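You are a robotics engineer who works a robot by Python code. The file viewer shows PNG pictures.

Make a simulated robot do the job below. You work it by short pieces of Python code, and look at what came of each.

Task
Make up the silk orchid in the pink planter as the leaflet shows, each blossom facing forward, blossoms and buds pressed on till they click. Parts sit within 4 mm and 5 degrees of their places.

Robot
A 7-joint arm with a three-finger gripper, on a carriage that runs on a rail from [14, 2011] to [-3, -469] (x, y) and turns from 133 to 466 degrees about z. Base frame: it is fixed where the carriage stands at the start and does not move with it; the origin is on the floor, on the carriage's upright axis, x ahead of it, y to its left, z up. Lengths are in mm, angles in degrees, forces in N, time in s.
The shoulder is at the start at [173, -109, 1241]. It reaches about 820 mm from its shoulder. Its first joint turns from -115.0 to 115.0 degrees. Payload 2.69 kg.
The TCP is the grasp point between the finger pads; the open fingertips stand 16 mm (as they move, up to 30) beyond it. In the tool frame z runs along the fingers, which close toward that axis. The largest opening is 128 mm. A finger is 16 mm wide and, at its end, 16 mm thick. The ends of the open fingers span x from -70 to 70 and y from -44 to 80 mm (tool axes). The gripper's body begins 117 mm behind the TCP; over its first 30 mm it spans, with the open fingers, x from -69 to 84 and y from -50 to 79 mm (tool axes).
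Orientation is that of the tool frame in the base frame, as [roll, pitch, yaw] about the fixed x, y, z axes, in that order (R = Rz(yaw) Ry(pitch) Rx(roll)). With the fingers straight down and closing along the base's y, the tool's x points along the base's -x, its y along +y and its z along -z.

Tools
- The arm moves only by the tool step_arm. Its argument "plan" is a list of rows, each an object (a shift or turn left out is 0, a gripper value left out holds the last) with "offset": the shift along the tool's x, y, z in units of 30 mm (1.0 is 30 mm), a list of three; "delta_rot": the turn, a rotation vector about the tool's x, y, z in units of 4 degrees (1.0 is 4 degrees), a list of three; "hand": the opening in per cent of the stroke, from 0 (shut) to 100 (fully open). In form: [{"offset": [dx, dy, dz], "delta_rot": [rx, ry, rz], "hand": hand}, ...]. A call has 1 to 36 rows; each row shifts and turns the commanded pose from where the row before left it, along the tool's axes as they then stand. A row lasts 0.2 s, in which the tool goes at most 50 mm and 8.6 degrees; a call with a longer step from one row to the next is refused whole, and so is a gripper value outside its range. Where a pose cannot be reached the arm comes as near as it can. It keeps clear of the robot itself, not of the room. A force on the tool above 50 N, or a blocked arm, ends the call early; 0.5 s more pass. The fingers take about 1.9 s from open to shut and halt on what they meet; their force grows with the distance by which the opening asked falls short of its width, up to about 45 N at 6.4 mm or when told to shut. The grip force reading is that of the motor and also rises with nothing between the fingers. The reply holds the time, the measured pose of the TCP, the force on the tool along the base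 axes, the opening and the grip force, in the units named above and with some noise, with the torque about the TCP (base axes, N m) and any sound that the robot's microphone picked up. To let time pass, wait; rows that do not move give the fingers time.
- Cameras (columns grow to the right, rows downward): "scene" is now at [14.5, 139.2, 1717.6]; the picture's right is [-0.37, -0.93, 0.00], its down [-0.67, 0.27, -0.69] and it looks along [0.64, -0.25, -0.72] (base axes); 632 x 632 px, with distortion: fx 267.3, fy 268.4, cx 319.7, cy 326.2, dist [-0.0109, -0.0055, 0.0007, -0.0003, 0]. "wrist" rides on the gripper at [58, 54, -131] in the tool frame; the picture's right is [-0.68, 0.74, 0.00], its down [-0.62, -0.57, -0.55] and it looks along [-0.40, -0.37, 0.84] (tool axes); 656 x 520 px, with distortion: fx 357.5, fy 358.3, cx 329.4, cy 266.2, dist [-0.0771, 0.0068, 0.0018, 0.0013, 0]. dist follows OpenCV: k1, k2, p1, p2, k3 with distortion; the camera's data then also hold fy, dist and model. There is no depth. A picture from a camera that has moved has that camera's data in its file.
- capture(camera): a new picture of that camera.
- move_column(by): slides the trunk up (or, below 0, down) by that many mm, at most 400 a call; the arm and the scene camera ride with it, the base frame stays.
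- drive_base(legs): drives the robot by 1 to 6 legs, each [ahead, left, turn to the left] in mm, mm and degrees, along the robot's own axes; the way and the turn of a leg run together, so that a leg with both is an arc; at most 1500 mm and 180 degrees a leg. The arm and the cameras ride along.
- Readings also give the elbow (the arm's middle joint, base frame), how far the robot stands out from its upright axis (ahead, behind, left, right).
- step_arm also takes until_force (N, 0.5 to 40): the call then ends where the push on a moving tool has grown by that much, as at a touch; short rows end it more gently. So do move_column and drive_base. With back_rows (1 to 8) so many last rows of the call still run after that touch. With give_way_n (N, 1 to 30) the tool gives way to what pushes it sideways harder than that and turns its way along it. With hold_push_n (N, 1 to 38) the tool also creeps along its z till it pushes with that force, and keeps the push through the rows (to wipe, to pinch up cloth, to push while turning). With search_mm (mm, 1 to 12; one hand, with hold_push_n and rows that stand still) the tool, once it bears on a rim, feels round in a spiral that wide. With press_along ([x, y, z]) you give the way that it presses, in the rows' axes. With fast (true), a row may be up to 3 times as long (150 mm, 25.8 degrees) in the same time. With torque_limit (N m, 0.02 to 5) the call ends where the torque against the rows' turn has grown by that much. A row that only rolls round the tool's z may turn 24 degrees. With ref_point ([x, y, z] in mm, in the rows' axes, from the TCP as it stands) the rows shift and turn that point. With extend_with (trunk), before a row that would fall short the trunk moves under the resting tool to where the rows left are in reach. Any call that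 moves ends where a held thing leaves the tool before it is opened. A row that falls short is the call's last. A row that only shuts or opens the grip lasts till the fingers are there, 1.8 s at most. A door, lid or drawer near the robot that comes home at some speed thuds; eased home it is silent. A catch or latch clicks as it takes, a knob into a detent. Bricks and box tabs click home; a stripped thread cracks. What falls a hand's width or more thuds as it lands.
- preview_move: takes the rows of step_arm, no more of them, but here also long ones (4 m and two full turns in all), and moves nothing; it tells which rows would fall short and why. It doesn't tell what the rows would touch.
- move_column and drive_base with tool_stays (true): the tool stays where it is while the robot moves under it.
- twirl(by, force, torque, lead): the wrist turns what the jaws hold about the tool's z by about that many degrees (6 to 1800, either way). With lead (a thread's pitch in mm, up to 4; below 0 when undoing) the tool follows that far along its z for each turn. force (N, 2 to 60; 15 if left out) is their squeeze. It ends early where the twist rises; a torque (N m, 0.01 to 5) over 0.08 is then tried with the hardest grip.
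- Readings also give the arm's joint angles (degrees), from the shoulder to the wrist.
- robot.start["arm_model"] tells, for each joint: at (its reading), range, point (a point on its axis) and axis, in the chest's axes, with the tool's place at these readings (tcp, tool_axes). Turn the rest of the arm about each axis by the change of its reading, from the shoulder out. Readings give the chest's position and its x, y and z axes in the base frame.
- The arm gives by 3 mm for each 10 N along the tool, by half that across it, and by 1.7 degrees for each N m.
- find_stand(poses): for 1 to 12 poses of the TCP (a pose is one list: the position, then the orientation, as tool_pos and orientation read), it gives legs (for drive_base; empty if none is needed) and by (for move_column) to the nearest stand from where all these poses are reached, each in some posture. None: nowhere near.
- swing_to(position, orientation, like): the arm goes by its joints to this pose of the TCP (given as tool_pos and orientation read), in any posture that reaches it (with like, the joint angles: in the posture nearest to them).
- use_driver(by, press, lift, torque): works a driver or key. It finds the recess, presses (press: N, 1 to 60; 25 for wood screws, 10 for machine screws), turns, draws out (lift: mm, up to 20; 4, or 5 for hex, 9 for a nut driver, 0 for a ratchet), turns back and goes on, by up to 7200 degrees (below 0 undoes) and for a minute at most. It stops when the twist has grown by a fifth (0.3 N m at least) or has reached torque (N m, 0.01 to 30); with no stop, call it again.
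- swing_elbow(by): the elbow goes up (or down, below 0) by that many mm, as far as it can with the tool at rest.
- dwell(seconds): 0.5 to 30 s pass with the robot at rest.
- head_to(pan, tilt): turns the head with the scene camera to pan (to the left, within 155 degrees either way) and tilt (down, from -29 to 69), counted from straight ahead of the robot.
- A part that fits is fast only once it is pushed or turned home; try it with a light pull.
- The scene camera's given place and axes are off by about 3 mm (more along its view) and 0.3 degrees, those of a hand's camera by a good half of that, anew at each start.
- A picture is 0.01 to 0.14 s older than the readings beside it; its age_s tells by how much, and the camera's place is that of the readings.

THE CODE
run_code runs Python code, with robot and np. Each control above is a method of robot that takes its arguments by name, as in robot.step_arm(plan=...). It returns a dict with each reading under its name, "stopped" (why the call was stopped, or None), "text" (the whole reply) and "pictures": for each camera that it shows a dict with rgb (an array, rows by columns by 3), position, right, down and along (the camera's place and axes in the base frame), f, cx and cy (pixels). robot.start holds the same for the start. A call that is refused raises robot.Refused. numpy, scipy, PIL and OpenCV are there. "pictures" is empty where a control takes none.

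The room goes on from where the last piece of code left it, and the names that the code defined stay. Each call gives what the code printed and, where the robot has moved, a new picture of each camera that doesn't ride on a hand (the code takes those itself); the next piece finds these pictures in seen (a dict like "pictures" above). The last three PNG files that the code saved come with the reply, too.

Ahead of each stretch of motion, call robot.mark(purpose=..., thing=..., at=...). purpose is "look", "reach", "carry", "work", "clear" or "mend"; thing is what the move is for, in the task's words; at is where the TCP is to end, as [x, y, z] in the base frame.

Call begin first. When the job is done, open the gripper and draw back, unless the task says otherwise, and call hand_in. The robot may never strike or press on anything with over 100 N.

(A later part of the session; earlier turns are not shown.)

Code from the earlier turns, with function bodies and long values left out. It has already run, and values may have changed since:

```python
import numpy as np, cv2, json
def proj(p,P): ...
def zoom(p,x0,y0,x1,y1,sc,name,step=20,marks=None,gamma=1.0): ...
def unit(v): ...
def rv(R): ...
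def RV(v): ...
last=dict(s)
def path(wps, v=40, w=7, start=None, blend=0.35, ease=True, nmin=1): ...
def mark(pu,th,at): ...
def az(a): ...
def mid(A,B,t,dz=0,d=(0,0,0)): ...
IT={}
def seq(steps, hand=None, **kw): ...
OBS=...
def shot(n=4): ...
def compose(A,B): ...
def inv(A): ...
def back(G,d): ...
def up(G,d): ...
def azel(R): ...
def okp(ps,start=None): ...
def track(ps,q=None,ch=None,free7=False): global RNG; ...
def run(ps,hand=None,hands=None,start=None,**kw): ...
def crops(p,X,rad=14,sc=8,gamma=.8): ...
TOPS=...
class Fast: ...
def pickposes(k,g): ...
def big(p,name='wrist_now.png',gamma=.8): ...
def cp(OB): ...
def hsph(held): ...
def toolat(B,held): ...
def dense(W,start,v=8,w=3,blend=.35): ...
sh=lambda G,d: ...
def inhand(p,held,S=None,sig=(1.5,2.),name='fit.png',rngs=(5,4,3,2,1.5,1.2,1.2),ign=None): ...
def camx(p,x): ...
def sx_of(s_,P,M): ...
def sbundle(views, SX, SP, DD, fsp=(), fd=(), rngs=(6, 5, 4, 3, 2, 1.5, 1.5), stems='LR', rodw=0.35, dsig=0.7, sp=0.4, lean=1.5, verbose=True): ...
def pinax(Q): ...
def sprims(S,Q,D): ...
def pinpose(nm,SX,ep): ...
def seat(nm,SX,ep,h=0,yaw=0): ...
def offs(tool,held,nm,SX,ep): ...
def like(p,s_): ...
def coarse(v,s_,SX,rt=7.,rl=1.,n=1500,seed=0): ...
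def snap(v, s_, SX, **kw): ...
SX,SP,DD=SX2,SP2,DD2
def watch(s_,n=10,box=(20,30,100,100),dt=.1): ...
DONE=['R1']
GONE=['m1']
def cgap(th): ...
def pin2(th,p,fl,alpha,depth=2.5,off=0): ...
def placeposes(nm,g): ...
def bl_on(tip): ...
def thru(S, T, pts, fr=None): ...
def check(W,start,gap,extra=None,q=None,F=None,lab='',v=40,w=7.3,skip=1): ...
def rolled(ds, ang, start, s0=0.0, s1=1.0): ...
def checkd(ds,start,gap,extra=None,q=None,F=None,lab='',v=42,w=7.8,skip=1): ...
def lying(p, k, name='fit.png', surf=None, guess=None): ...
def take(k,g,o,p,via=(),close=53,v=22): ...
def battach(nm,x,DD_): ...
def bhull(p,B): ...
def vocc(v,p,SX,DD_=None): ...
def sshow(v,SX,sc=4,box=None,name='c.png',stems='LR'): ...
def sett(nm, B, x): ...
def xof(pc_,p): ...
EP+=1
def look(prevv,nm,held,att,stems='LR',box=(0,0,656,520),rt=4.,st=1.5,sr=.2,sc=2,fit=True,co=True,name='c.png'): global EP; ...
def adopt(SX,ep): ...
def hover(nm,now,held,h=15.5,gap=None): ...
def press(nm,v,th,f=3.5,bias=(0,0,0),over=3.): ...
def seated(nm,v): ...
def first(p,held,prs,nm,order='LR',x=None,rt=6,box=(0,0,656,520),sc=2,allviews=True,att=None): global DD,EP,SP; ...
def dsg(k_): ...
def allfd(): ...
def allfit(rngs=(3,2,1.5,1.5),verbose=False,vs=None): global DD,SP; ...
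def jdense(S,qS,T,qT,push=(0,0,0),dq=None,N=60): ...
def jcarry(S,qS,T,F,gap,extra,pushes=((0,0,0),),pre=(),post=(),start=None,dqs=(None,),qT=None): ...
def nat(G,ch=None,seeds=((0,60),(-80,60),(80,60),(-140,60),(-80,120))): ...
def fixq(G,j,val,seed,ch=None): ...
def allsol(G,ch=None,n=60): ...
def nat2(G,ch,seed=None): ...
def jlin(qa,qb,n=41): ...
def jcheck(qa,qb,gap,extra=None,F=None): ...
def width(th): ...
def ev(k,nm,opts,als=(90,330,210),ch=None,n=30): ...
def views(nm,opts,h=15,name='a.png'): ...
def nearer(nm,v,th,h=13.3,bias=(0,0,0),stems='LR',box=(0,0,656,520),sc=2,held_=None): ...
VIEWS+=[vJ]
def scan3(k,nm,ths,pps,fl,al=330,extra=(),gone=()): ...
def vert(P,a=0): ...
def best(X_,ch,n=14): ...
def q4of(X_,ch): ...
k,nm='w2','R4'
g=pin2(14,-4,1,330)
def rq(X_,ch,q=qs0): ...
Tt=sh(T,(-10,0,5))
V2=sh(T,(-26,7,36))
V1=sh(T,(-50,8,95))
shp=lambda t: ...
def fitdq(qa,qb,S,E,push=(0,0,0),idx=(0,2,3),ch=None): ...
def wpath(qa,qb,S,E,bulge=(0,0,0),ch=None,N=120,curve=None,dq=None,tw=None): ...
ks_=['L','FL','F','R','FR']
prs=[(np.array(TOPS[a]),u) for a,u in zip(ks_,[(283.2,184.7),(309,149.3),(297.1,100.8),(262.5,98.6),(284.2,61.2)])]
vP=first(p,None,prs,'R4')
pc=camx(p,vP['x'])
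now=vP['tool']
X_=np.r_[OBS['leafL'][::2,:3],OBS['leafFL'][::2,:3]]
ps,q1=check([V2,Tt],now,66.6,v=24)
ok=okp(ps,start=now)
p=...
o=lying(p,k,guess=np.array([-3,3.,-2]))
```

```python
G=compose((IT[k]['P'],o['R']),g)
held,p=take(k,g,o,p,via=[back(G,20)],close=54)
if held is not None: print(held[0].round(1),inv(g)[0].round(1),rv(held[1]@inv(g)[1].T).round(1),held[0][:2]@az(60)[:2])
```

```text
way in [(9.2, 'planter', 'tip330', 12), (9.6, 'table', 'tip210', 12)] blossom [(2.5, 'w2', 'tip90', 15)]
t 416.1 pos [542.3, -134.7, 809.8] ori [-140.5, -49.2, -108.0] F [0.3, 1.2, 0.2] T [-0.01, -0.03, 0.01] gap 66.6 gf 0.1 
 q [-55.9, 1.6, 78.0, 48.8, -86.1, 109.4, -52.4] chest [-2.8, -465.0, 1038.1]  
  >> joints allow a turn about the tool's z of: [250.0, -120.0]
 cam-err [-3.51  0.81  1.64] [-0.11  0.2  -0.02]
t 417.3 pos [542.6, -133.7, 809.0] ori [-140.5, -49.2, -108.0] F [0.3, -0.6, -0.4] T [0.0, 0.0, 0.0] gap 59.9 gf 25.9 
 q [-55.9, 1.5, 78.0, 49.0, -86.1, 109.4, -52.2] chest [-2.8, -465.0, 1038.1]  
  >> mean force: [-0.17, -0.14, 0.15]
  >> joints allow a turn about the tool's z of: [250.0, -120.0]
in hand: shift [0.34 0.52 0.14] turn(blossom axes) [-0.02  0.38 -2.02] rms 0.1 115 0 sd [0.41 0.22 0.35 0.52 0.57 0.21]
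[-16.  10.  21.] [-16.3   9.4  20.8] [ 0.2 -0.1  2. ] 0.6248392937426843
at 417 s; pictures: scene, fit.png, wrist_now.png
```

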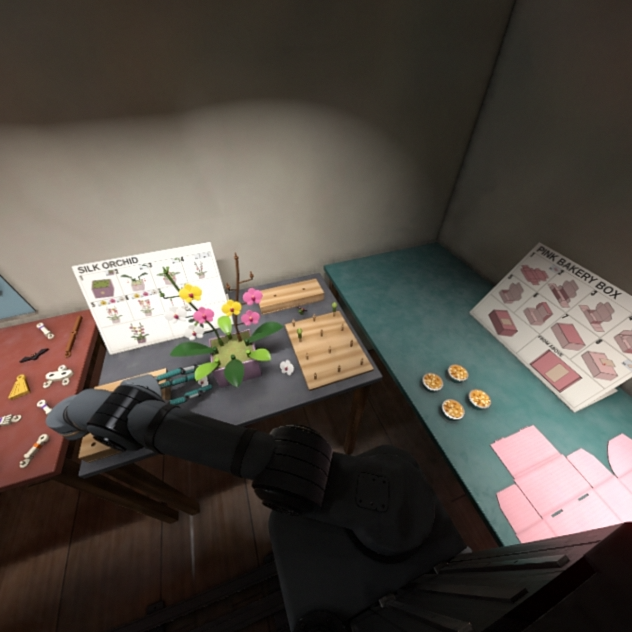

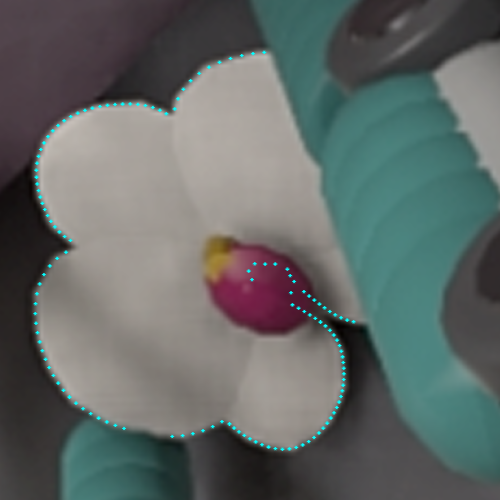

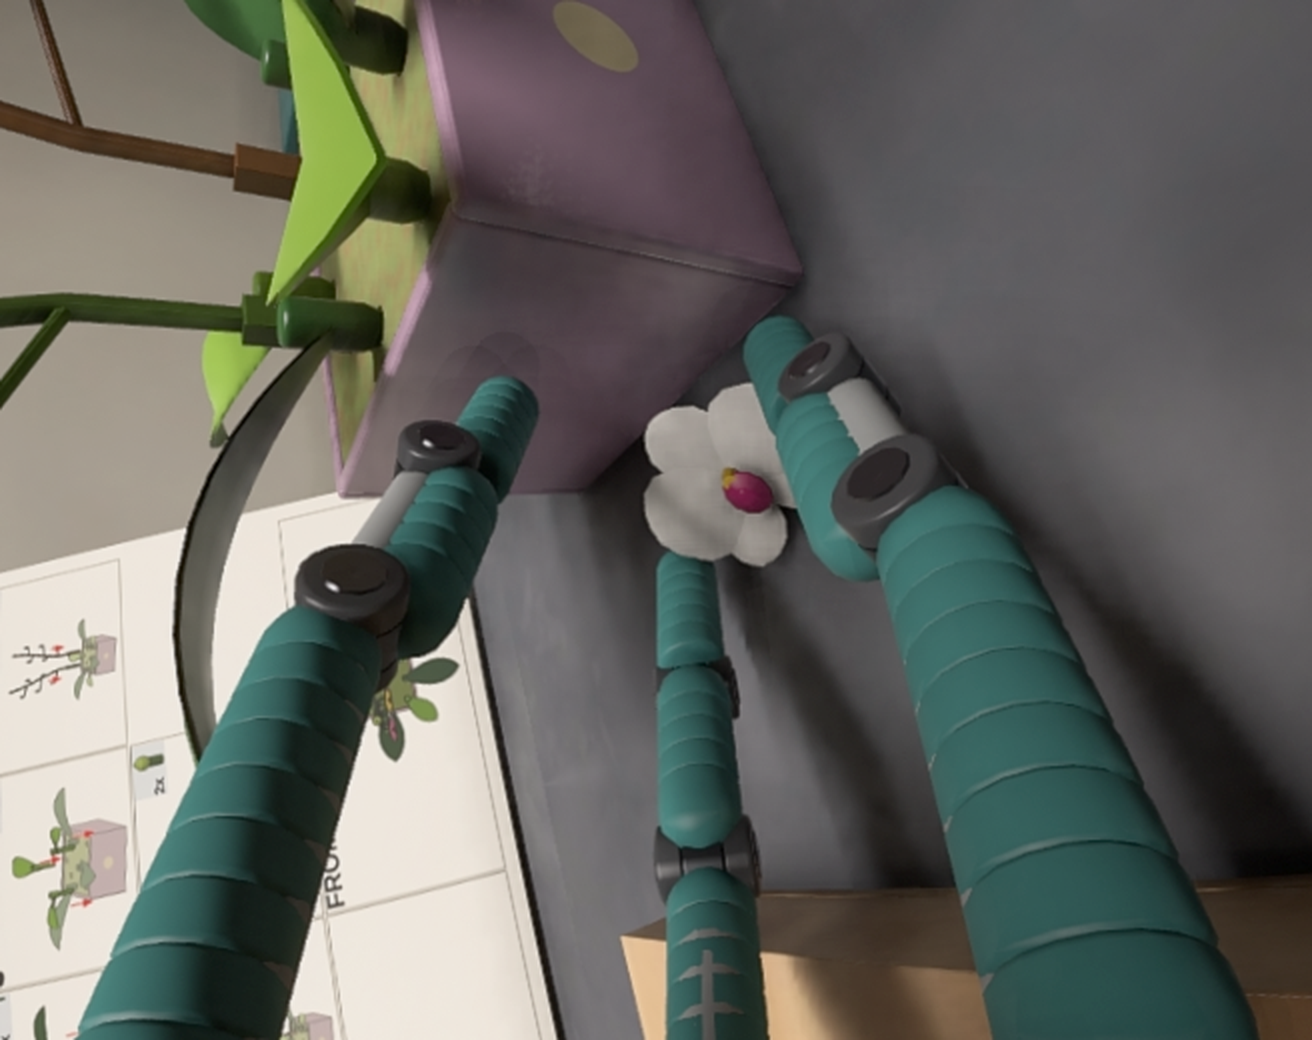

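```python
OBS.pop(k); GONE.append(k); now=(p['tool'][0]+[3.1,-3.2,-1.2],p['tool'][1])
H=toolat(seat(nm,SX,EP),held); Fa=Fast(list(OBS)); ex=hsph(held); print(H[0].round(1),azel(H[1]),[Fa.why([up(H,h_)],60,n=1) for h_ in (0,8,16)])
P_=sh(H,(-26,0,24)); print(Fa.why(dense([up(H,16)],P_,v=3),60,n=2),Fa.why([P_],60,extra=ex,n=2))
E1=sh(back(now,30),(-3,0,4)); E2=sh(back(now,42),(-24,8,34)); E3=sh(back(now,42),(-50,6,95)); q3_=track(dense([E1,E2,E3],now,v=15))[-1,:7]
qP=fixq(P_,1,-105,np.array([39,-107,15,124,-124,82,-46.]))[:7]; print(q3_.round(),qP.round())
for bl in [(-15,0,15),(-30,0,25)]:
    d2,qs=wpath(q3_,qP,E3,P_,bl); ds=dense([E1,E2,E3],now,v=4)+d2
    ps,q1=checkd(ds,now,60,extra=ex,skip=4,v=40,w=8.); print(qs.max(0).round(),qs.min(0).round(),np.array([p_[0] for p_ in ps])[::2].round().astype(int).tolist()); print(okp(ps,start=now))
print([np.round(azel(p_[1])).tolist() for p_ in ps[::2]])
W2=[E1,E2,E3]+thru(E3,P_,[(478,-195,1050)],[.55])+[P_]; ps2,q2=check(W2,now,60,extra=ex,skip=2); print(okp(ps2,start=now))
```

```text
[ 564.3 -289.4 1110.7] (np.float64(-179.8), np.float64(9.6)) [[(14.7, 'stemR', 'tip90', 0)], [(14.8, 'stemR', 'tip90', 0)], [(14.9, 'stemR', 'tip90', 0)]]
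[(14.9, 'stemR', 'tip90', 10), (20.0, 'L4', 'tip210', 10)] [(24.4, 'stemR', 'held', 0), (99.0, 'table', 'palm', 0)]
[-61.   0.  61.  58. -91. 124. -63.] [  32. -105.    7.  127. -119.   86.  -56.]
 16 rows; clear [(10.6, 'table', 'held', 0), (12.3, 'leafFL', 'tip330', 16), (16.1, 'leafboard', 'k2_210', 0), (19.7, 'planter', 'tip330', 0)] of 157 
   q end [  -3.  -69.  -10.  147. -120.   85.  -53.    0.] err 0.0 |q5|,|q7| max [120.  63.] q6 85.0 123.0 arm [(76.1, 'leafboard', 'j6', 0), (116.1, 'table', 'j6', 0)]
[ 32.  -1.  60. 136. -91. 124. -56.] [ -61. -105.    4.   59. -119.   86.  -63.] [[535, -125, 820], [496, -99, 880], [477, -109, 936], [479, -132, 967], [483, -157, 999], [490, -186, 1035], [504, -224, 1076], [531, -276, 1123]]
(True, 'every row is in reach')
 16 rows; clear [(10.6, 'table', 'held', 0), (12.3, 'leafFL', 'tip330', 16), (16.1, 'leafboard', 'k2_210', 0), (19.7, 'planter', 'tip330', 0)] of 157 
   q end [  -3.  -69.  -10.  147. -120.   85.  -53.    0.] err 0.0 |q5|,|q7| max [120.  62.] q6 85.0 123.0 arm [(76.4, 'leafboard', 'j6', 0), (116.4, 'table', 'j6', 0)]
[ 32.  -1.  60. 140. -91. 124. -56.] [ -61. -105.    1.   59. -119.   86.  -63.] [[535, -125, 821], [495, -99, 882], [475, -110, 939], [472, -132, 973], [471, -156, 1007], [475, -185, 1044], [490, -223, 1083], [527, -276, 1125]]
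(True, 'every row is in reach')
[[120.0, 30.0], [120.0, 30.0], [122.0, 27.0], [131.0, 20.0], [142.0, 15.0], [155.0, 12.0], [171.0, 13.0], [-180.0, 11.0]]
 15 rows; clear [(11.7, 'table', 'held', 0), (12.4, 'leafFL', 'tip330', 8), (16.7, 'leafboard', 'k2_210', 0), (20.9, 'planter', 'tip330', 0)] of 57 
   q end [  -3.  -69.  -10.  147. -120.   85.  -53.    0.] err 0.0 |q5|,|q7| max [120.  62.] q6 85.0 122.0 arm [(75.8, 'leafboard', 'j6', 0), (115.8, 'table', 'j6', 0)]
(True, 'every row is in reach')
at 417 s; pictures: scene
```

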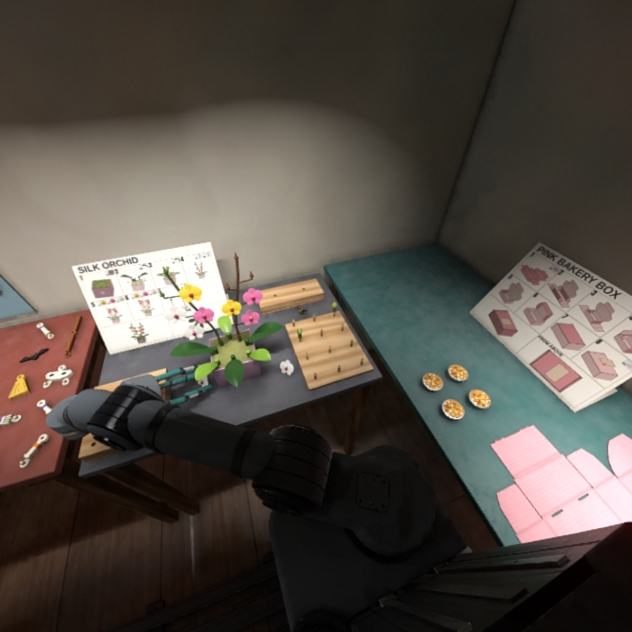

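```python
ps=path([E1,E2,E3],start=now,v=26,ease=False); ps2=path(thru(E3,P_,[(478,-195,1050)],[.55])+[P_],start=E3,v=40,w=7.5,ease=False); ps=ps+ps2[:-1]+[mid(ps2[-2],P_,.65),P_]
ok=okp(ps,start=now); print(ok,len(ps),Fa.why(dense(ps[1:],ps[0],v=5,blend=.5),60,extra=ex,n=4))
if ok[0]:
    mark('carry','white blossom',H[0]); r=run(ps,start=now)
    pH=shot(); h1=inhand(pH,held); big(pH); print({a:proj(pH,np.array(TOPS[a])[None]).round(1).tolist() for a in TOPS})
```

```text
(True, 'every row is in reach') 17 [(11.8, 'leafFL', 'tip330', 11), (16.2, 'table', 'held', 0), (20.0, 'leafboard', 'k2_210', 0), (22.3, 'leafL', 'k1_330', 2)]
t 421.8 pos [535.3, -285.5, 1130.9] ori [-123.5, -72.1, -58.2] F [0.6, 0.2, 0.1] T [0.0, -0.02, -0.04] gap 59.9 gf 26.5 
 q [-3.5, -69.8, -9.2, 146.1, -119.6, 86.2, -53.8] chest [-3.0, -466.7, 1037.2]  
  >> joints allow a turn about the tool's z of: [220.0, -110.0]
 cam-err [-3.54  5.9  -1.58] [-0.04  0.14 -0.37]
in hand: shift [-0.32 -0.35  0.83] turn(blossom axes) [-0.43 -0.45 -0.09] rms 0.18 111 0 sd [0.61 0.26 0.3  0.67 0.78 0.29]
{'B': [512.4, 313.6], 'L': [500.1, 378.5], 'FL': [525.6, 420.0], 'F': [569.3, 394.9], 'R': [580.5, 317.6], 'FR': [614.6, 360.8]}
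at 422 s; pictures: scene, fit.png, wrist_now.png
```

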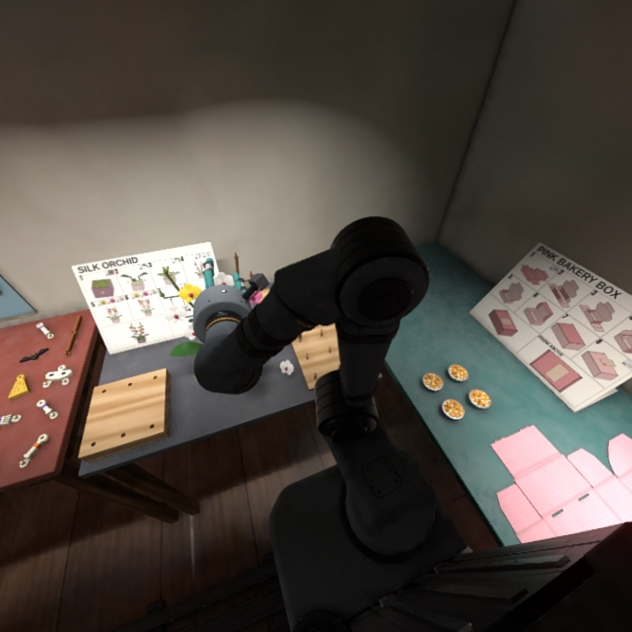

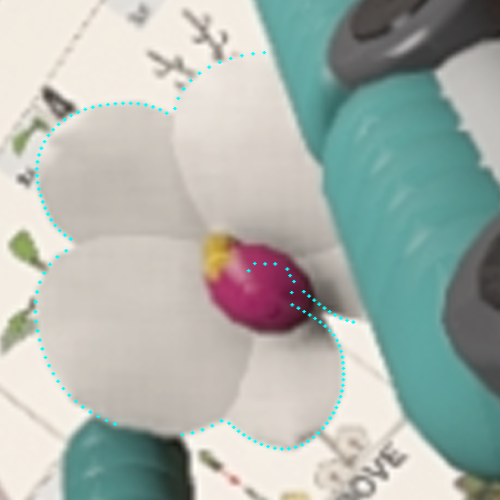

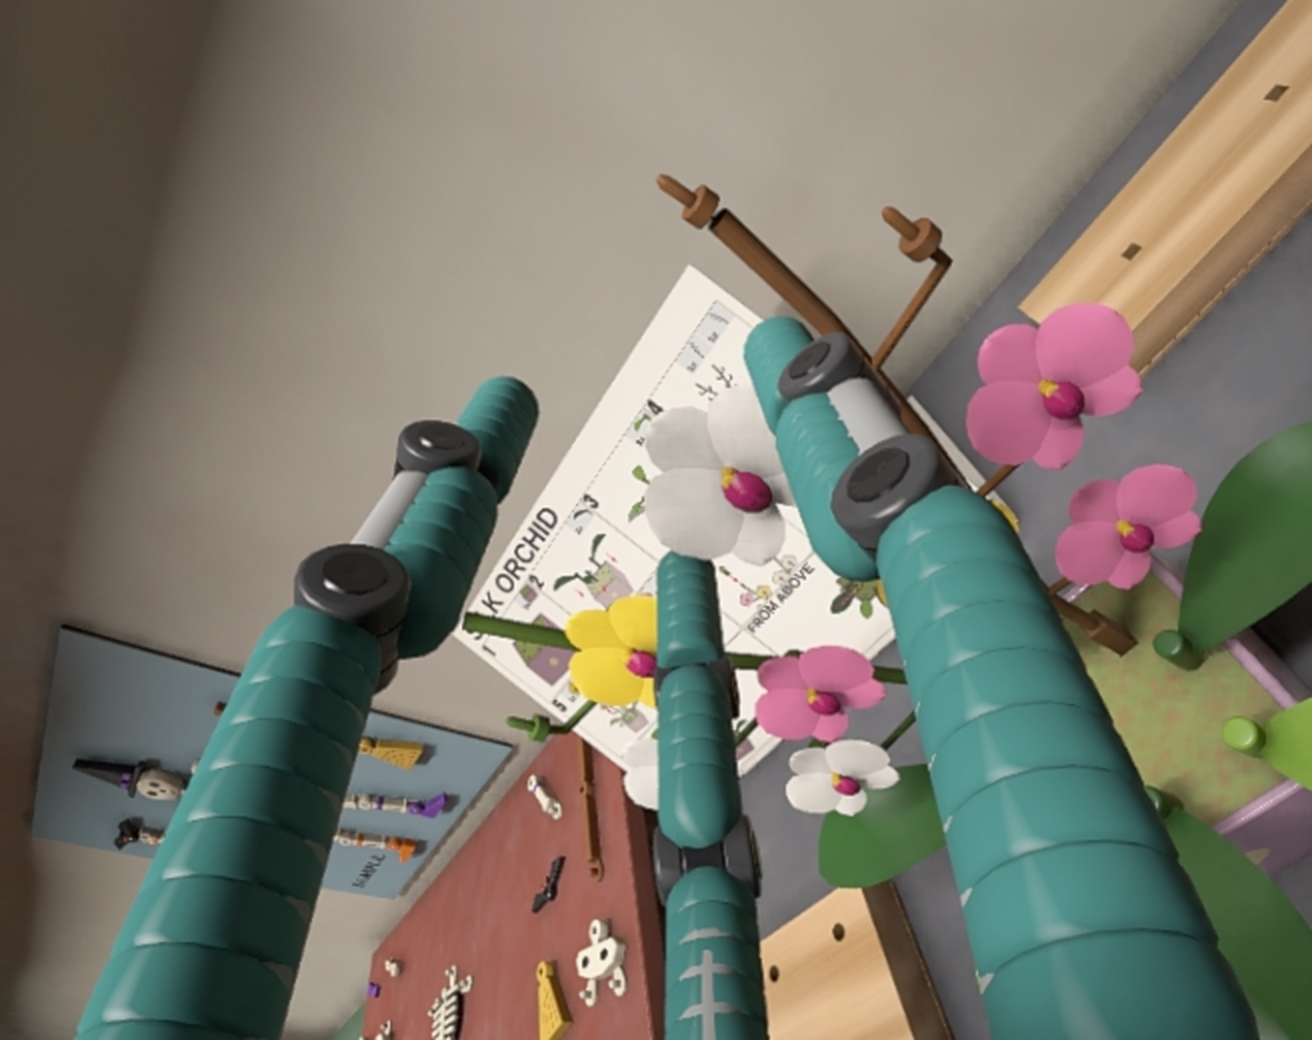

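```python
crops(pH,[(584,322),(620,366.5),(575,399)],rad=14,sc=10).save('a.png')
```

```text
[[584.0, 322.0], [620.0, 366.5], [575.0, 399.0]]
at 422 s; pictures: a.png
```

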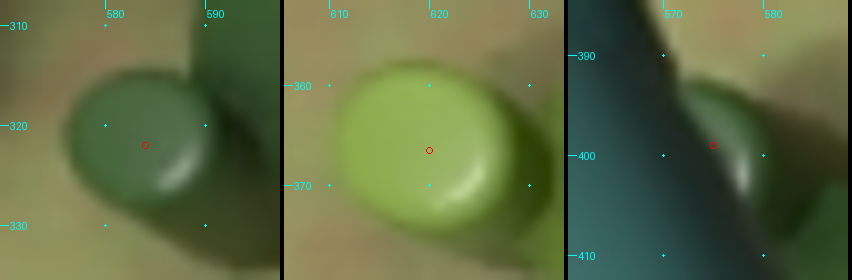

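```python
prs=[(np.array(TOPS['R']),(583.4,321.2)),(np.array(TOPS['FR']),(619.3,366.1)),(np.array(TOPS['F']),(572.6,400))]
hp=held; los=unit(h1[0]-np.array([58,54,-131.])); held=(h1[0]+.3*los,hp[1]@RV(.3*rv(hp[1].T@h1[1])))
vH=first(pH,held,prs,'R4',order='RL')
```

```text
pnp [ 5.74  0.61 -2.21 -0.01  0.03 -0.06] res px [ 0.4  0.1 -0.4 -0.4  0.   0.2] sd [2.68 2.43 2.44]
coarse R [ 0.8  1.5 -4.2  0.2 -0.2] score 0.61
coarse L [ 0.5  3.9 -4.3 -0.6 -0.5] score 0.34
cam [ 7.69  1.75  2.48 -0.35  0.62 -0.06] {'pts': [0.1, 0.4, -0.8, -0.4, -0.1, -0.2], 'L': (0.15, 167), 'R': (0.15, 278), 'R1': (0.12, 159), 'R2': (0.78, 18), 'L1': (0.11, 153), 'L2': (0.19, 170), 'R3': (0.16, 167), 'L3': (0.52, 70), 'L4': (0.28, 88)}
stem (30, 'L') [ 0.55  0.3   0.18 -1.13 -0.89 -0.31]
stem (30, 'R') [0.16 0.17 0.09 0.59 0.02 0.39]
mouth over collar 22.36 side [-21.03   5.82   0.07] turn off [-0.1  1.1 -0.6]
all: cam [ 7.71  1.64  2.51 -0.34  0.63 -0.05] {'pts': [0.1, 0.4, -0.8, -0.4, -0.1, -0.3], 'L': (0.15, 166), 'R': (0.14, 279), 'R1': (0.11, 159), 'R2': (0.77, 18), 'L1': (0.1, 153), 'L2': (0.2, 170), 'R3': (0.14, 167), 'L3': (0.63, 70), 'L4': (0.23, 88)} [[0.55, 0.21, 0.17, -1.17, -0.87, -0.37], [0.17, 0.24, 0.1, 0.61, 0.03, 0.43]] fo -0.36
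{'L1': [0.1, 0.3, 0.6], 'L2': [-0.1, 0.1, 0.4], 'L3': [0.6, -0.0, 0.0], 'L4': [-0.3, 0.1, 0.5], 'L5': [1.0, -0.2, -0.1], 'Lt': [0.3, -0.1, 0.5], 'R1': [0.1, 0.2, 0.6], 'R2': [-0.1, 0.2, 0.3], 'R3': [0.3, -0.2, -0.1], 'R4': [-0.2, 0.1, 0.5], 'R5': [0.7, -0.0, -0.1], 'Rt': [0.4, -0.2, 0.6], 'Rb1': [-0.3, 0.8, 0.5], 'Rr1': [-0.1, -0.5, -0.2], 'Rb2': [0.1, 0.5, 0.3], 'Rr2': [-0.0, -0.1, -0.2], 'Lb1': [-0.5, 0.9, 0.6], 'Lr1': [-0.2, 0.2, 0.2], 'Lb2': [-0.0, 0.4, 0.2], 'Lr2': [-0.1, 0.8, 0.4], 'Rb3': [-0.2, 1.0, 0.8], 'Rr3': [0.2, 0.0, -0.1], 'Lb3': [-0.7, 1.1, 0.6], 'Lr3': [-0.2, 0.4, 0.1], 'Lb4': [-0.2, 0.3, 0.2], 'Lr4': [-0.1, 0.2, 0.3]}
mouth over collar 22.39 side [-21.07   5.78   0.07] turn off [-0.1  1.1 -0.6]
at 422 s; pictures: c.png
```

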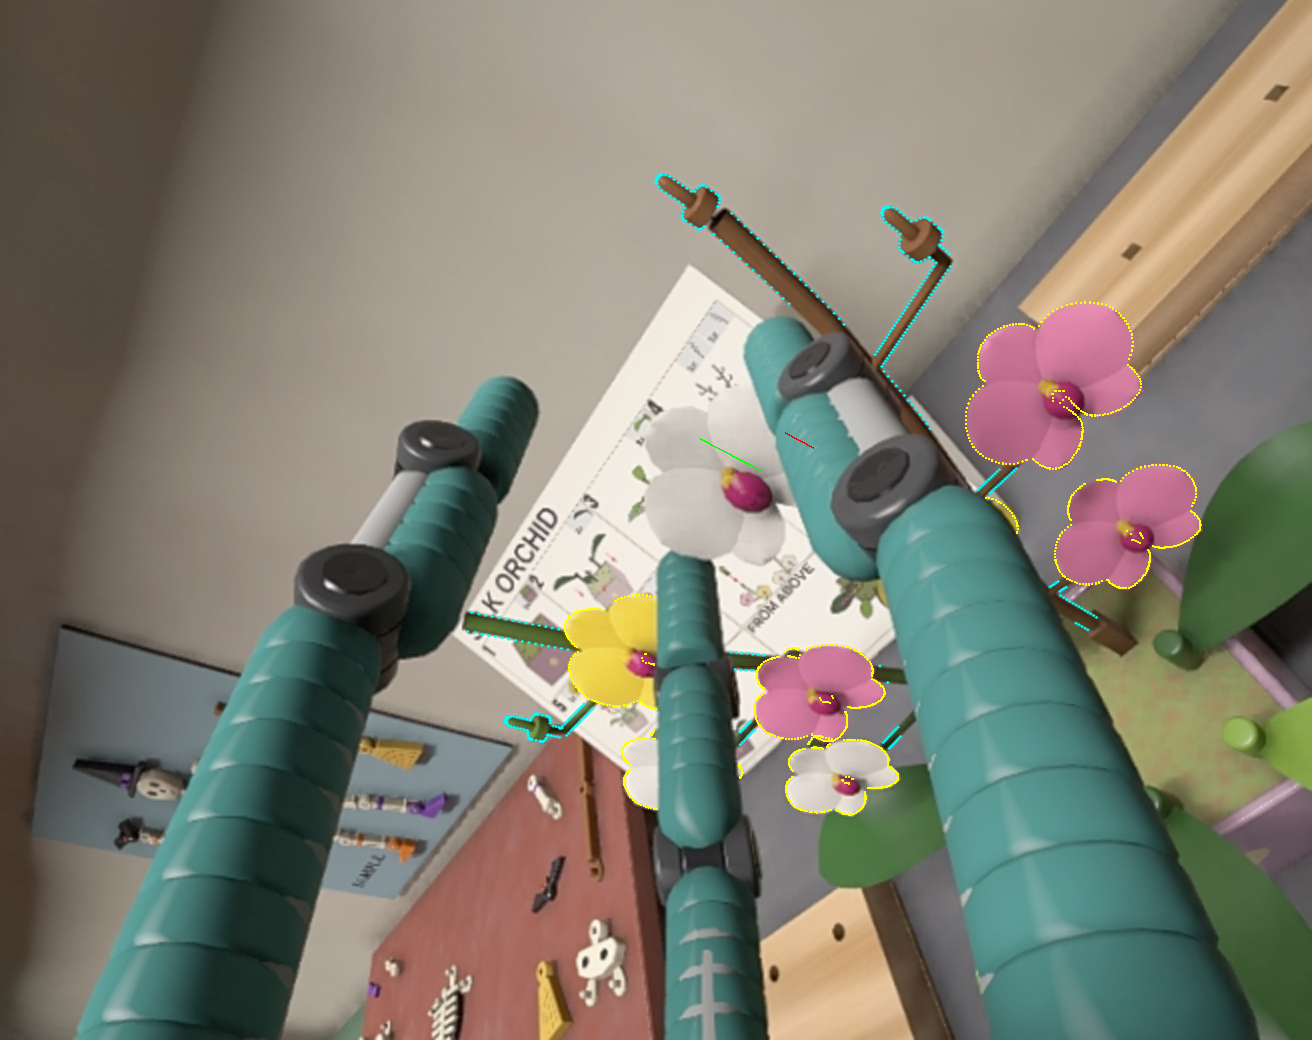

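```python
r=hover('R4',vH['tool'],held,h=16)
vI=look(vH,'R4',held,DONE,fit=False); _=inhand(vI['p'],held,name=None)
```

```text
move [20.3 -6.1 -7. ] [(3.7, 'stemR', 'held', 8), (19.2, 'L4', 'tip210', 4), (99.0, 'table', 'palm', 0)] down [(15.7, 'stemR', 'tip90', 2), (19.8, 'L4', 'tip210', 0)]
t 423.1 pos [556.8, -290.3, 1129.8] ori [-119.9, -72.6, -60.5] F [0.5, -0.3, 0.2] T [0.01, 0.02, -0.02] gap 59.9 gf 26.4 
 q [6.5, -75.5, -2.7, 143.1, -124.4, 83.5, -48.1] chest [-2.8, -465.5, 1038.0]  
  >> joints allow a turn about the tool's z of: [220.0, -120.0]
 cam-err [-5.04 -1.12  2.92] [ 0.5  -0.66  0.4 ]
coarse R [ 3.1 -1.   0.9  0.1  0.2] score 0.66
cam [-0.93  0.7  -1.31  0.04  0.18  0.07] {'L': (0.22, 182), 'R': (0.13, 219), 'R1': (0.13, 149), 'L1': (0.13, 143), 'L2': (0.2, 172), 'R3': (0.14, 167), 'L3': (0.14, 69), 'L4': (0.19, 91)}
stem (31, 'L') [ 0.12  0.01  0.16 -1.13 -0.7  -0.25]
stem (31, 'R') [ 0.03 -0.13  0.05  0.6   0.18  0.44]
mouth over collar 17.93 side [0.26 1.66 0.02] turn off [ 0.2 -0.   0.4]
in hand: shift [-0.09 -0.21  0.57] turn(blossom axes) [-1.35  0.21  0.54] rms 0.22 108 0 sd [0.59 0.26 0.3  0.73 0.81 0.32]
at 423 s; pictures: scene, c.png
```

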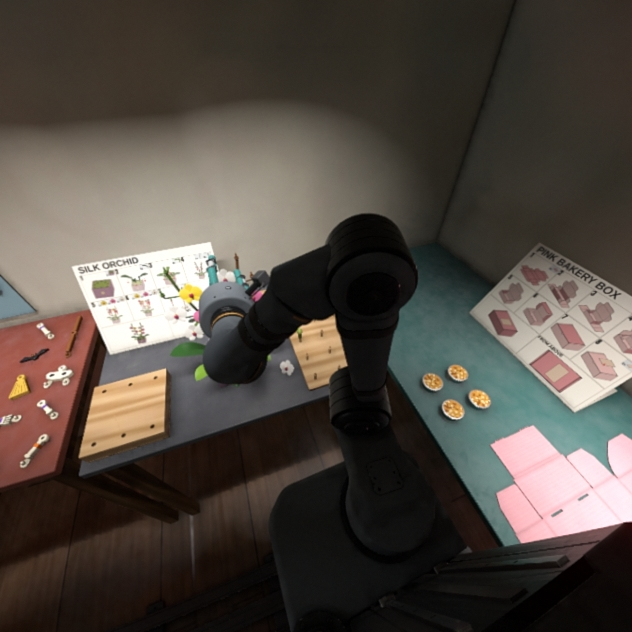

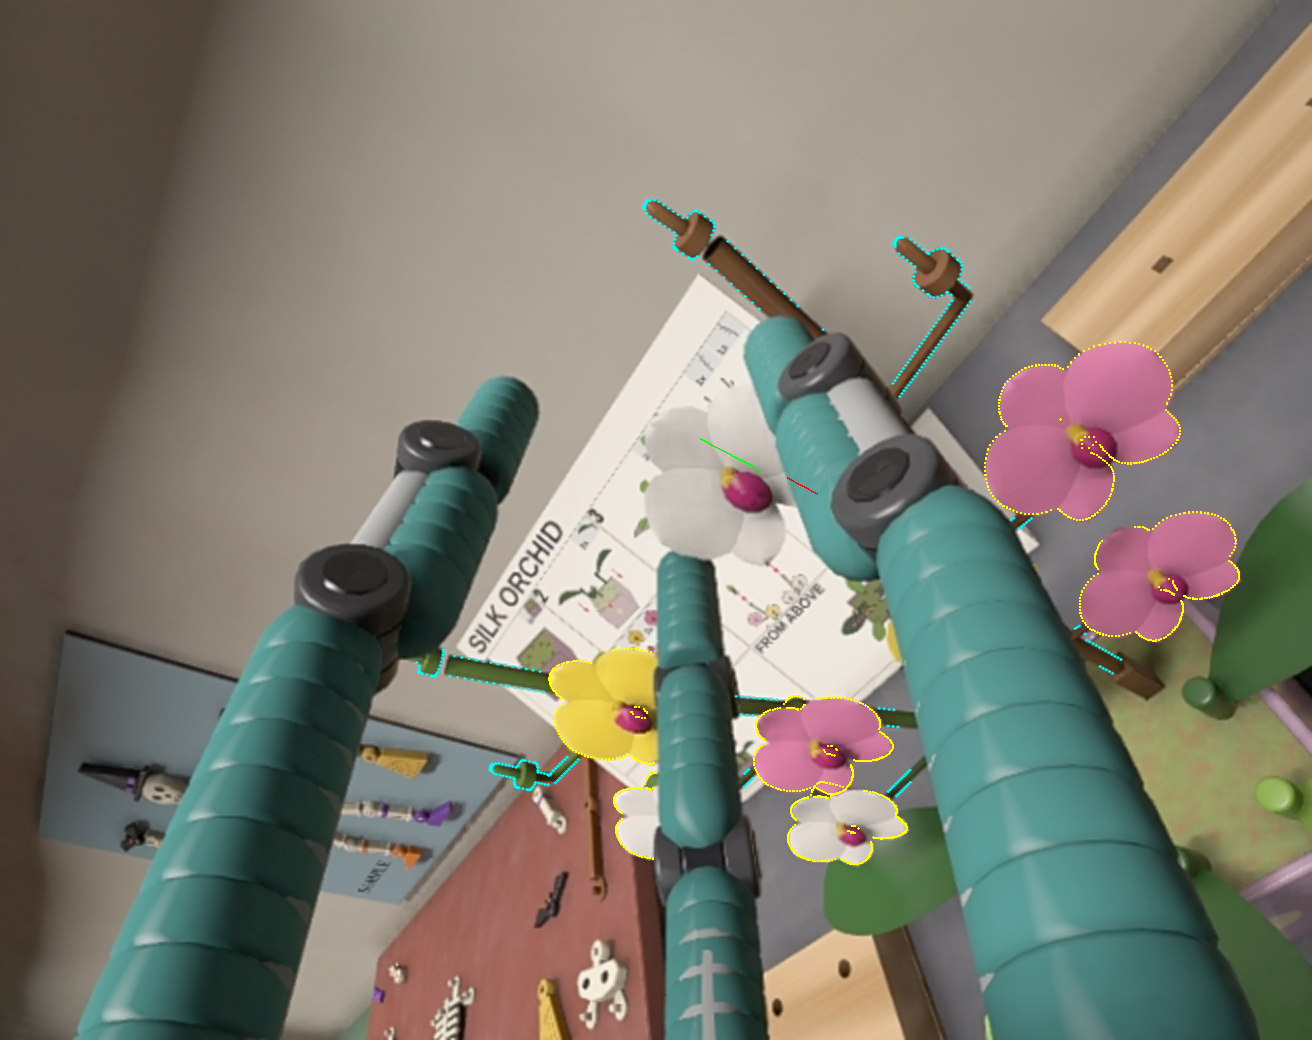

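```python
def nearer(nm,v,th,h=13.3,bias=(0,0,0),stems='LR',box=(0,0,656,520),sc=2,fit=True):
    z=pinpose(nm,SX,EP)[1]; m=v['m']; h0=m@z; side=m-z*h0-np.array(bias,float); mark('work',th,v['tool'][0]-m)
    seq([-side-z*(h0-h)*.45,-z*(h0-h)*.55]); return look(v,nm,held,DONE,stems=stems,box=box,sc=sc,fit=fit)
vK=nearer('R4',vI,'white blossom',h=13.7,bias=(-.3,0,0),fit=False)
```

```text
t 423.8 pos [556.0, -292.1, 1124.3] ori [-119.9, -72.6, -60.5] F [0.0, -0.4, -0.1] T [0.02, 0.02, -0.01] gap 59.9 gf 26.2 
 q [6.7, -75.8, -2.3, 144.1, -125.0, 83.9, -46.8] chest [-2.6, -465.6, 1038.0]  
  >> joints allow a turn about the tool's z of: [220.0, -120.0]
coarse R [ 0.3  1.  -1.6  0.2  0. ] score 0.64
cam [ 0.18 -0.4   0.58 -0.02 -0.04 -0.03] {'L': (0.21, 178), 'R': (0.15, 196), 'R1': (0.12, 149), 'R2': (0.21, 17), 'L1': (0.12, 142), 'L2': (0.21, 165), 'R3': (0.15, 153), 'L3': (0.12, 83), 'L4': (0.19, 115)}
stem (32, 'L') [-0.02  0.11 -0.   -1.2  -0.75 -0.31]
stem (32, 'R') [-0.01 -0.05 -0.09  0.57  0.1   0.29]
mouth over collar 13.49 side [-0.6  -0.78 -0.01] turn off [0.2 0.  0.4]
at 424 s; pictures: scene, c.png
```

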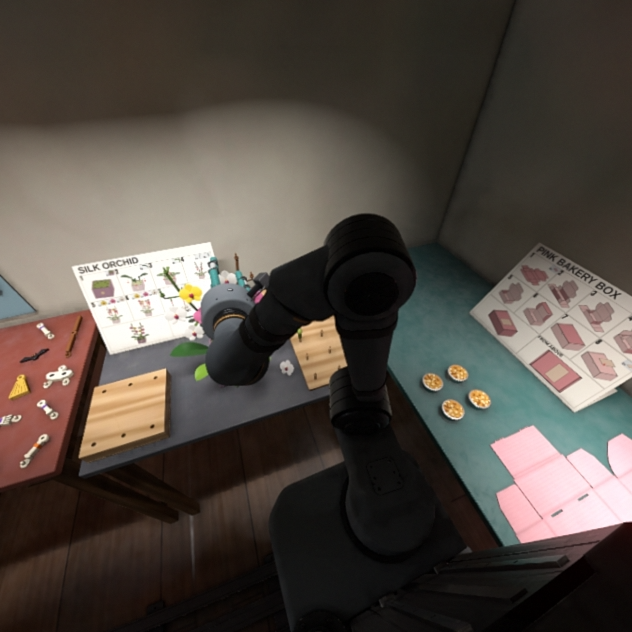

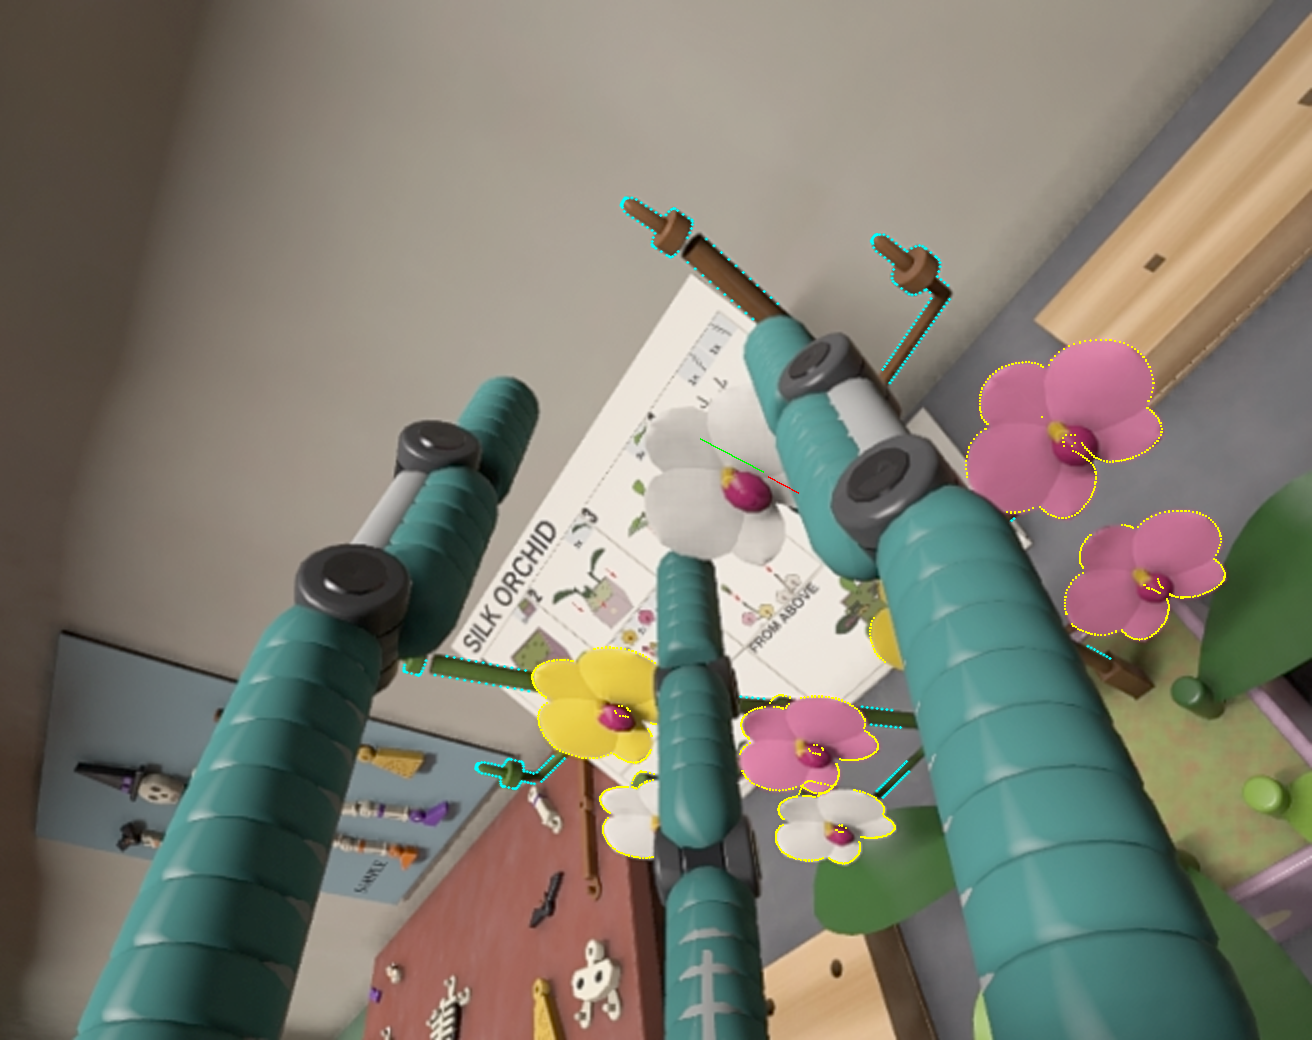

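```python
r=press('R4',vK,'white blossom',bias=(-.3,-.1,0),over=4)
vJ=look(vK,'R4',held,DONE,fit=False)
```

```text
t 426.2 pos [555.9, -290.2, 1109.5] ori [-119.7, -72.7, -61.0] F [-0.5, -0.1, 2.4] T [-0.05, -0.04, -0.02] gap 59.9 gf 25.9 
 q [18.8, -89.3, 5.7, 137.8, -125.0, 85.7, -46.1] chest [-2.1, -465.7, 1035.7] STOP stopped in row 9: the force on the tool changed by as much as was asked; the commanded pose now lies on the row's line, as far along as the tool got
  >> joints allow a turn about the tool's z of: [220.0, -130.0]
  >> heard: snap
  >> stopped in row 9: the force on the tool changed by as much as was asked; the commanded pose now lies on the row's line, as far along as the tool got
coarse R [-0.4  0.1 -1.5  0.  -0.1] score 0.61
cam [ 0.67  0.35  0.75  0.07 -0.1   0.01] {'L': (0.15, 170), 'R': (0.14, 200), 'R1': (0.13, 138), 'R2': (0.14, 32), 'L1': (0.12, 134), 'L2': (0.2, 122), 'R3': (0.14, 153), 'L3': (0.14, 96), 'L4': (0.18, 165)}
stem (33, 'L') [ 0.    0.03 -0.01 -1.21 -0.74 -0.37]
stem (33, 'R') [-0.11 -0.09 -0.11  0.48 -0.03  0.31]
mouth over collar 0.17 side [-0.52 -0.04 -0.  ] turn off [ 0.2 -0.   0.1]
at 426 s; pictures: scene, c.png
```

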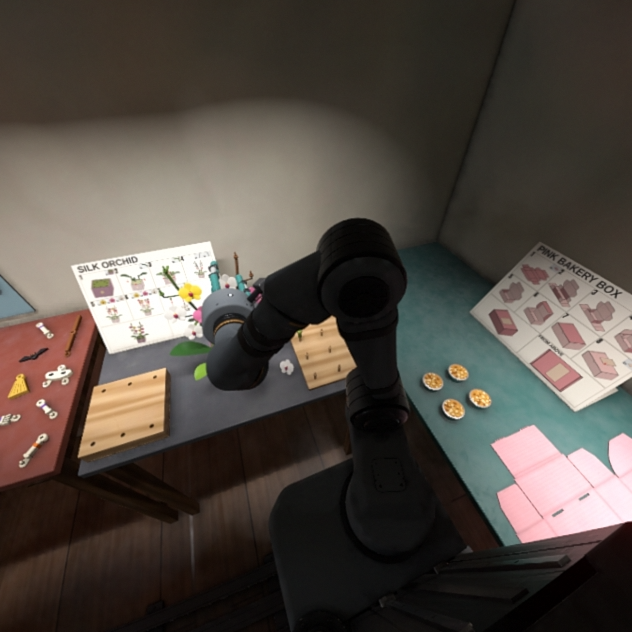

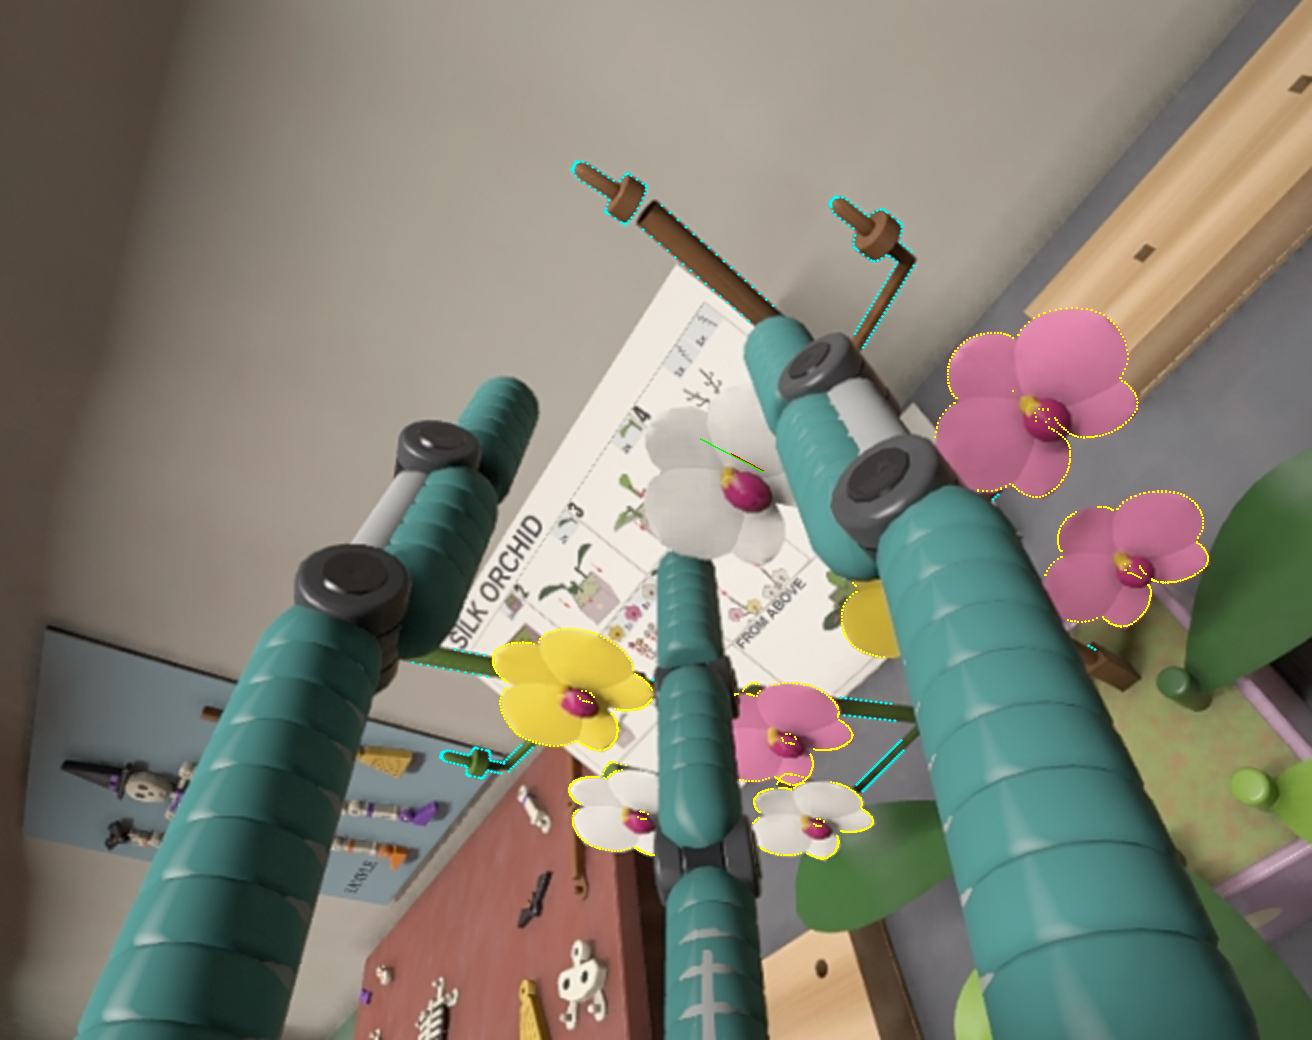

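```python
seated('R4',vJ); VIEWS+=[vJ]; now=vJ['tool']; qn=np.array(last['joint angles'],float); k,nm='w1','R5'
ev(k,nm,[(-19,52,-1)],als=(330,90,210),n=30)
Fp=Fast([a for a in OBS if a!=k]); Fa=Fast(list(OBS))
for al in(330,90,210):
    G=pickposes(k,pin2(-19,52,-1,al))[0]; print(al,[Fp.why([back(G,d_)],66,n=2) for d_ in (0,20,45,80,120)])
views('R5',[(-19,52,-1,a) for a in(330,90,210)])
```

```text
R4 seated off [0.04 0.52 0.17] [ 0.  -0.1 -0.2]
(-19, 52, -1, 330) G [ 495. -383.  802.] [-168.   83.] [(7.0, 'table', 'tip210', 0), (7.3, 'leafFR', 'mid330', 2)] H [ 554. -356. 1118.] [-149.   60.] [(11.2, 'R4', 'tip90', 0)] [(10.9, 'R4', 'tip90', 2), (14.2, 'stemR', 'tip90', 1)]
     pick [(0, [102, -129, 60, 57, -164, -67, -46]), (0, [102, -129, 60, 57, -164, -67, -46])] [(43, [60, -92, 39, 101, -15, 39, 114]), (38, [66, -97, 41, 96, -15, 42, 113])]
     place [(6, [34, -60, 1, 89, -158, -71, -95]), (6, [57, -86, 14, 72, -158, -76, -89])] [(35, [72, -100, 24, 56, -23, 83, 45]), (28, [51, -80, 10, 77, -20, 74, 48])]
(-19, 52, -1, 90) G [ 495. -383.  802.] [-168.   83.] [(7.0, 'table', 'tip330', 0), (7.3, 'leafFR', 'mid90', 2)] H [ 554. -356. 1118.] [-149.   60.] [(11.2, 'R4', 'tip210', 0)] [(10.9, 'R4', 'tip210', 2), (14.2, 'stemR', 'tip210', 1)]
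(-19, 52, -1, 210) G [ 495. -383.  802.] [-168.   83.] [(7.0, 'table', 'tip90', 0), (7.3, 'leafFR', 'mid210', 2)] H [ 554. -356. 1118.] [-149.   60.] [(11.2, 'R4', 'tip330', 0)] [(10.9, 'R4', 'tip330', 2), (14.2, 'stemR', 'tip330', 1)]
330 [[(7.0, 'table', 'tip210', 0), (8.7, 'leafFR', 'prox330', 0)], [(8.3, 'leafFR', 'k2_330', 0), (15.4, 'leafR', 'prox90', 0)], [(7.2, 'leafFR', 'mid330', 0), (17.2, 'leafR', 'prox90', 0)], [(7.3, 'leafFR', 'tip330', 0), (16.5, 'leafR', 'k1_90', 0)], [(16.0, 'leafFR', 'tip330', 0), (24.5, 'leafR', 'tip90', 0)]]
90 [[(7.0, 'table', 'tip330', 0), (8.7, 'leafFR', 'prox90', 0)], [(8.3, 'leafFR', 'k2_90', 0), (15.4, 'leafR', 'prox210', 0)], [(7.2, 'leafFR', 'mid90', 0), (17.2, 'leafR', 'prox210', 0)], [(7.3, 'leafFR', 'tip90', 0), (16.5, 'leafR', 'k1_210', 0)], [(16.0, 'leafFR', 'tip90', 0), (24.5, 'leafR', 'tip210', 0)]]
210 [[(7.0, 'table', 'tip90', 0), (8.7, 'leafFR', 'prox210', 0)], [(8.3, 'leafFR', 'k2_210', 0), (15.4, 'leafR', 'prox330', 0)], [(7.2, 'leafFR', 'mid210', 0), (17.2, 'leafR', 'prox330', 0)], [(7.3, 'leafFR', 'tip210', 0), (16.5, 'leafR', 'k1_330', 0)], [(16.0, 'leafFR', 'tip210', 0), (24.5, 'leafR', 'tip330', 0)]]
at 426 s; pictures: a.png
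```

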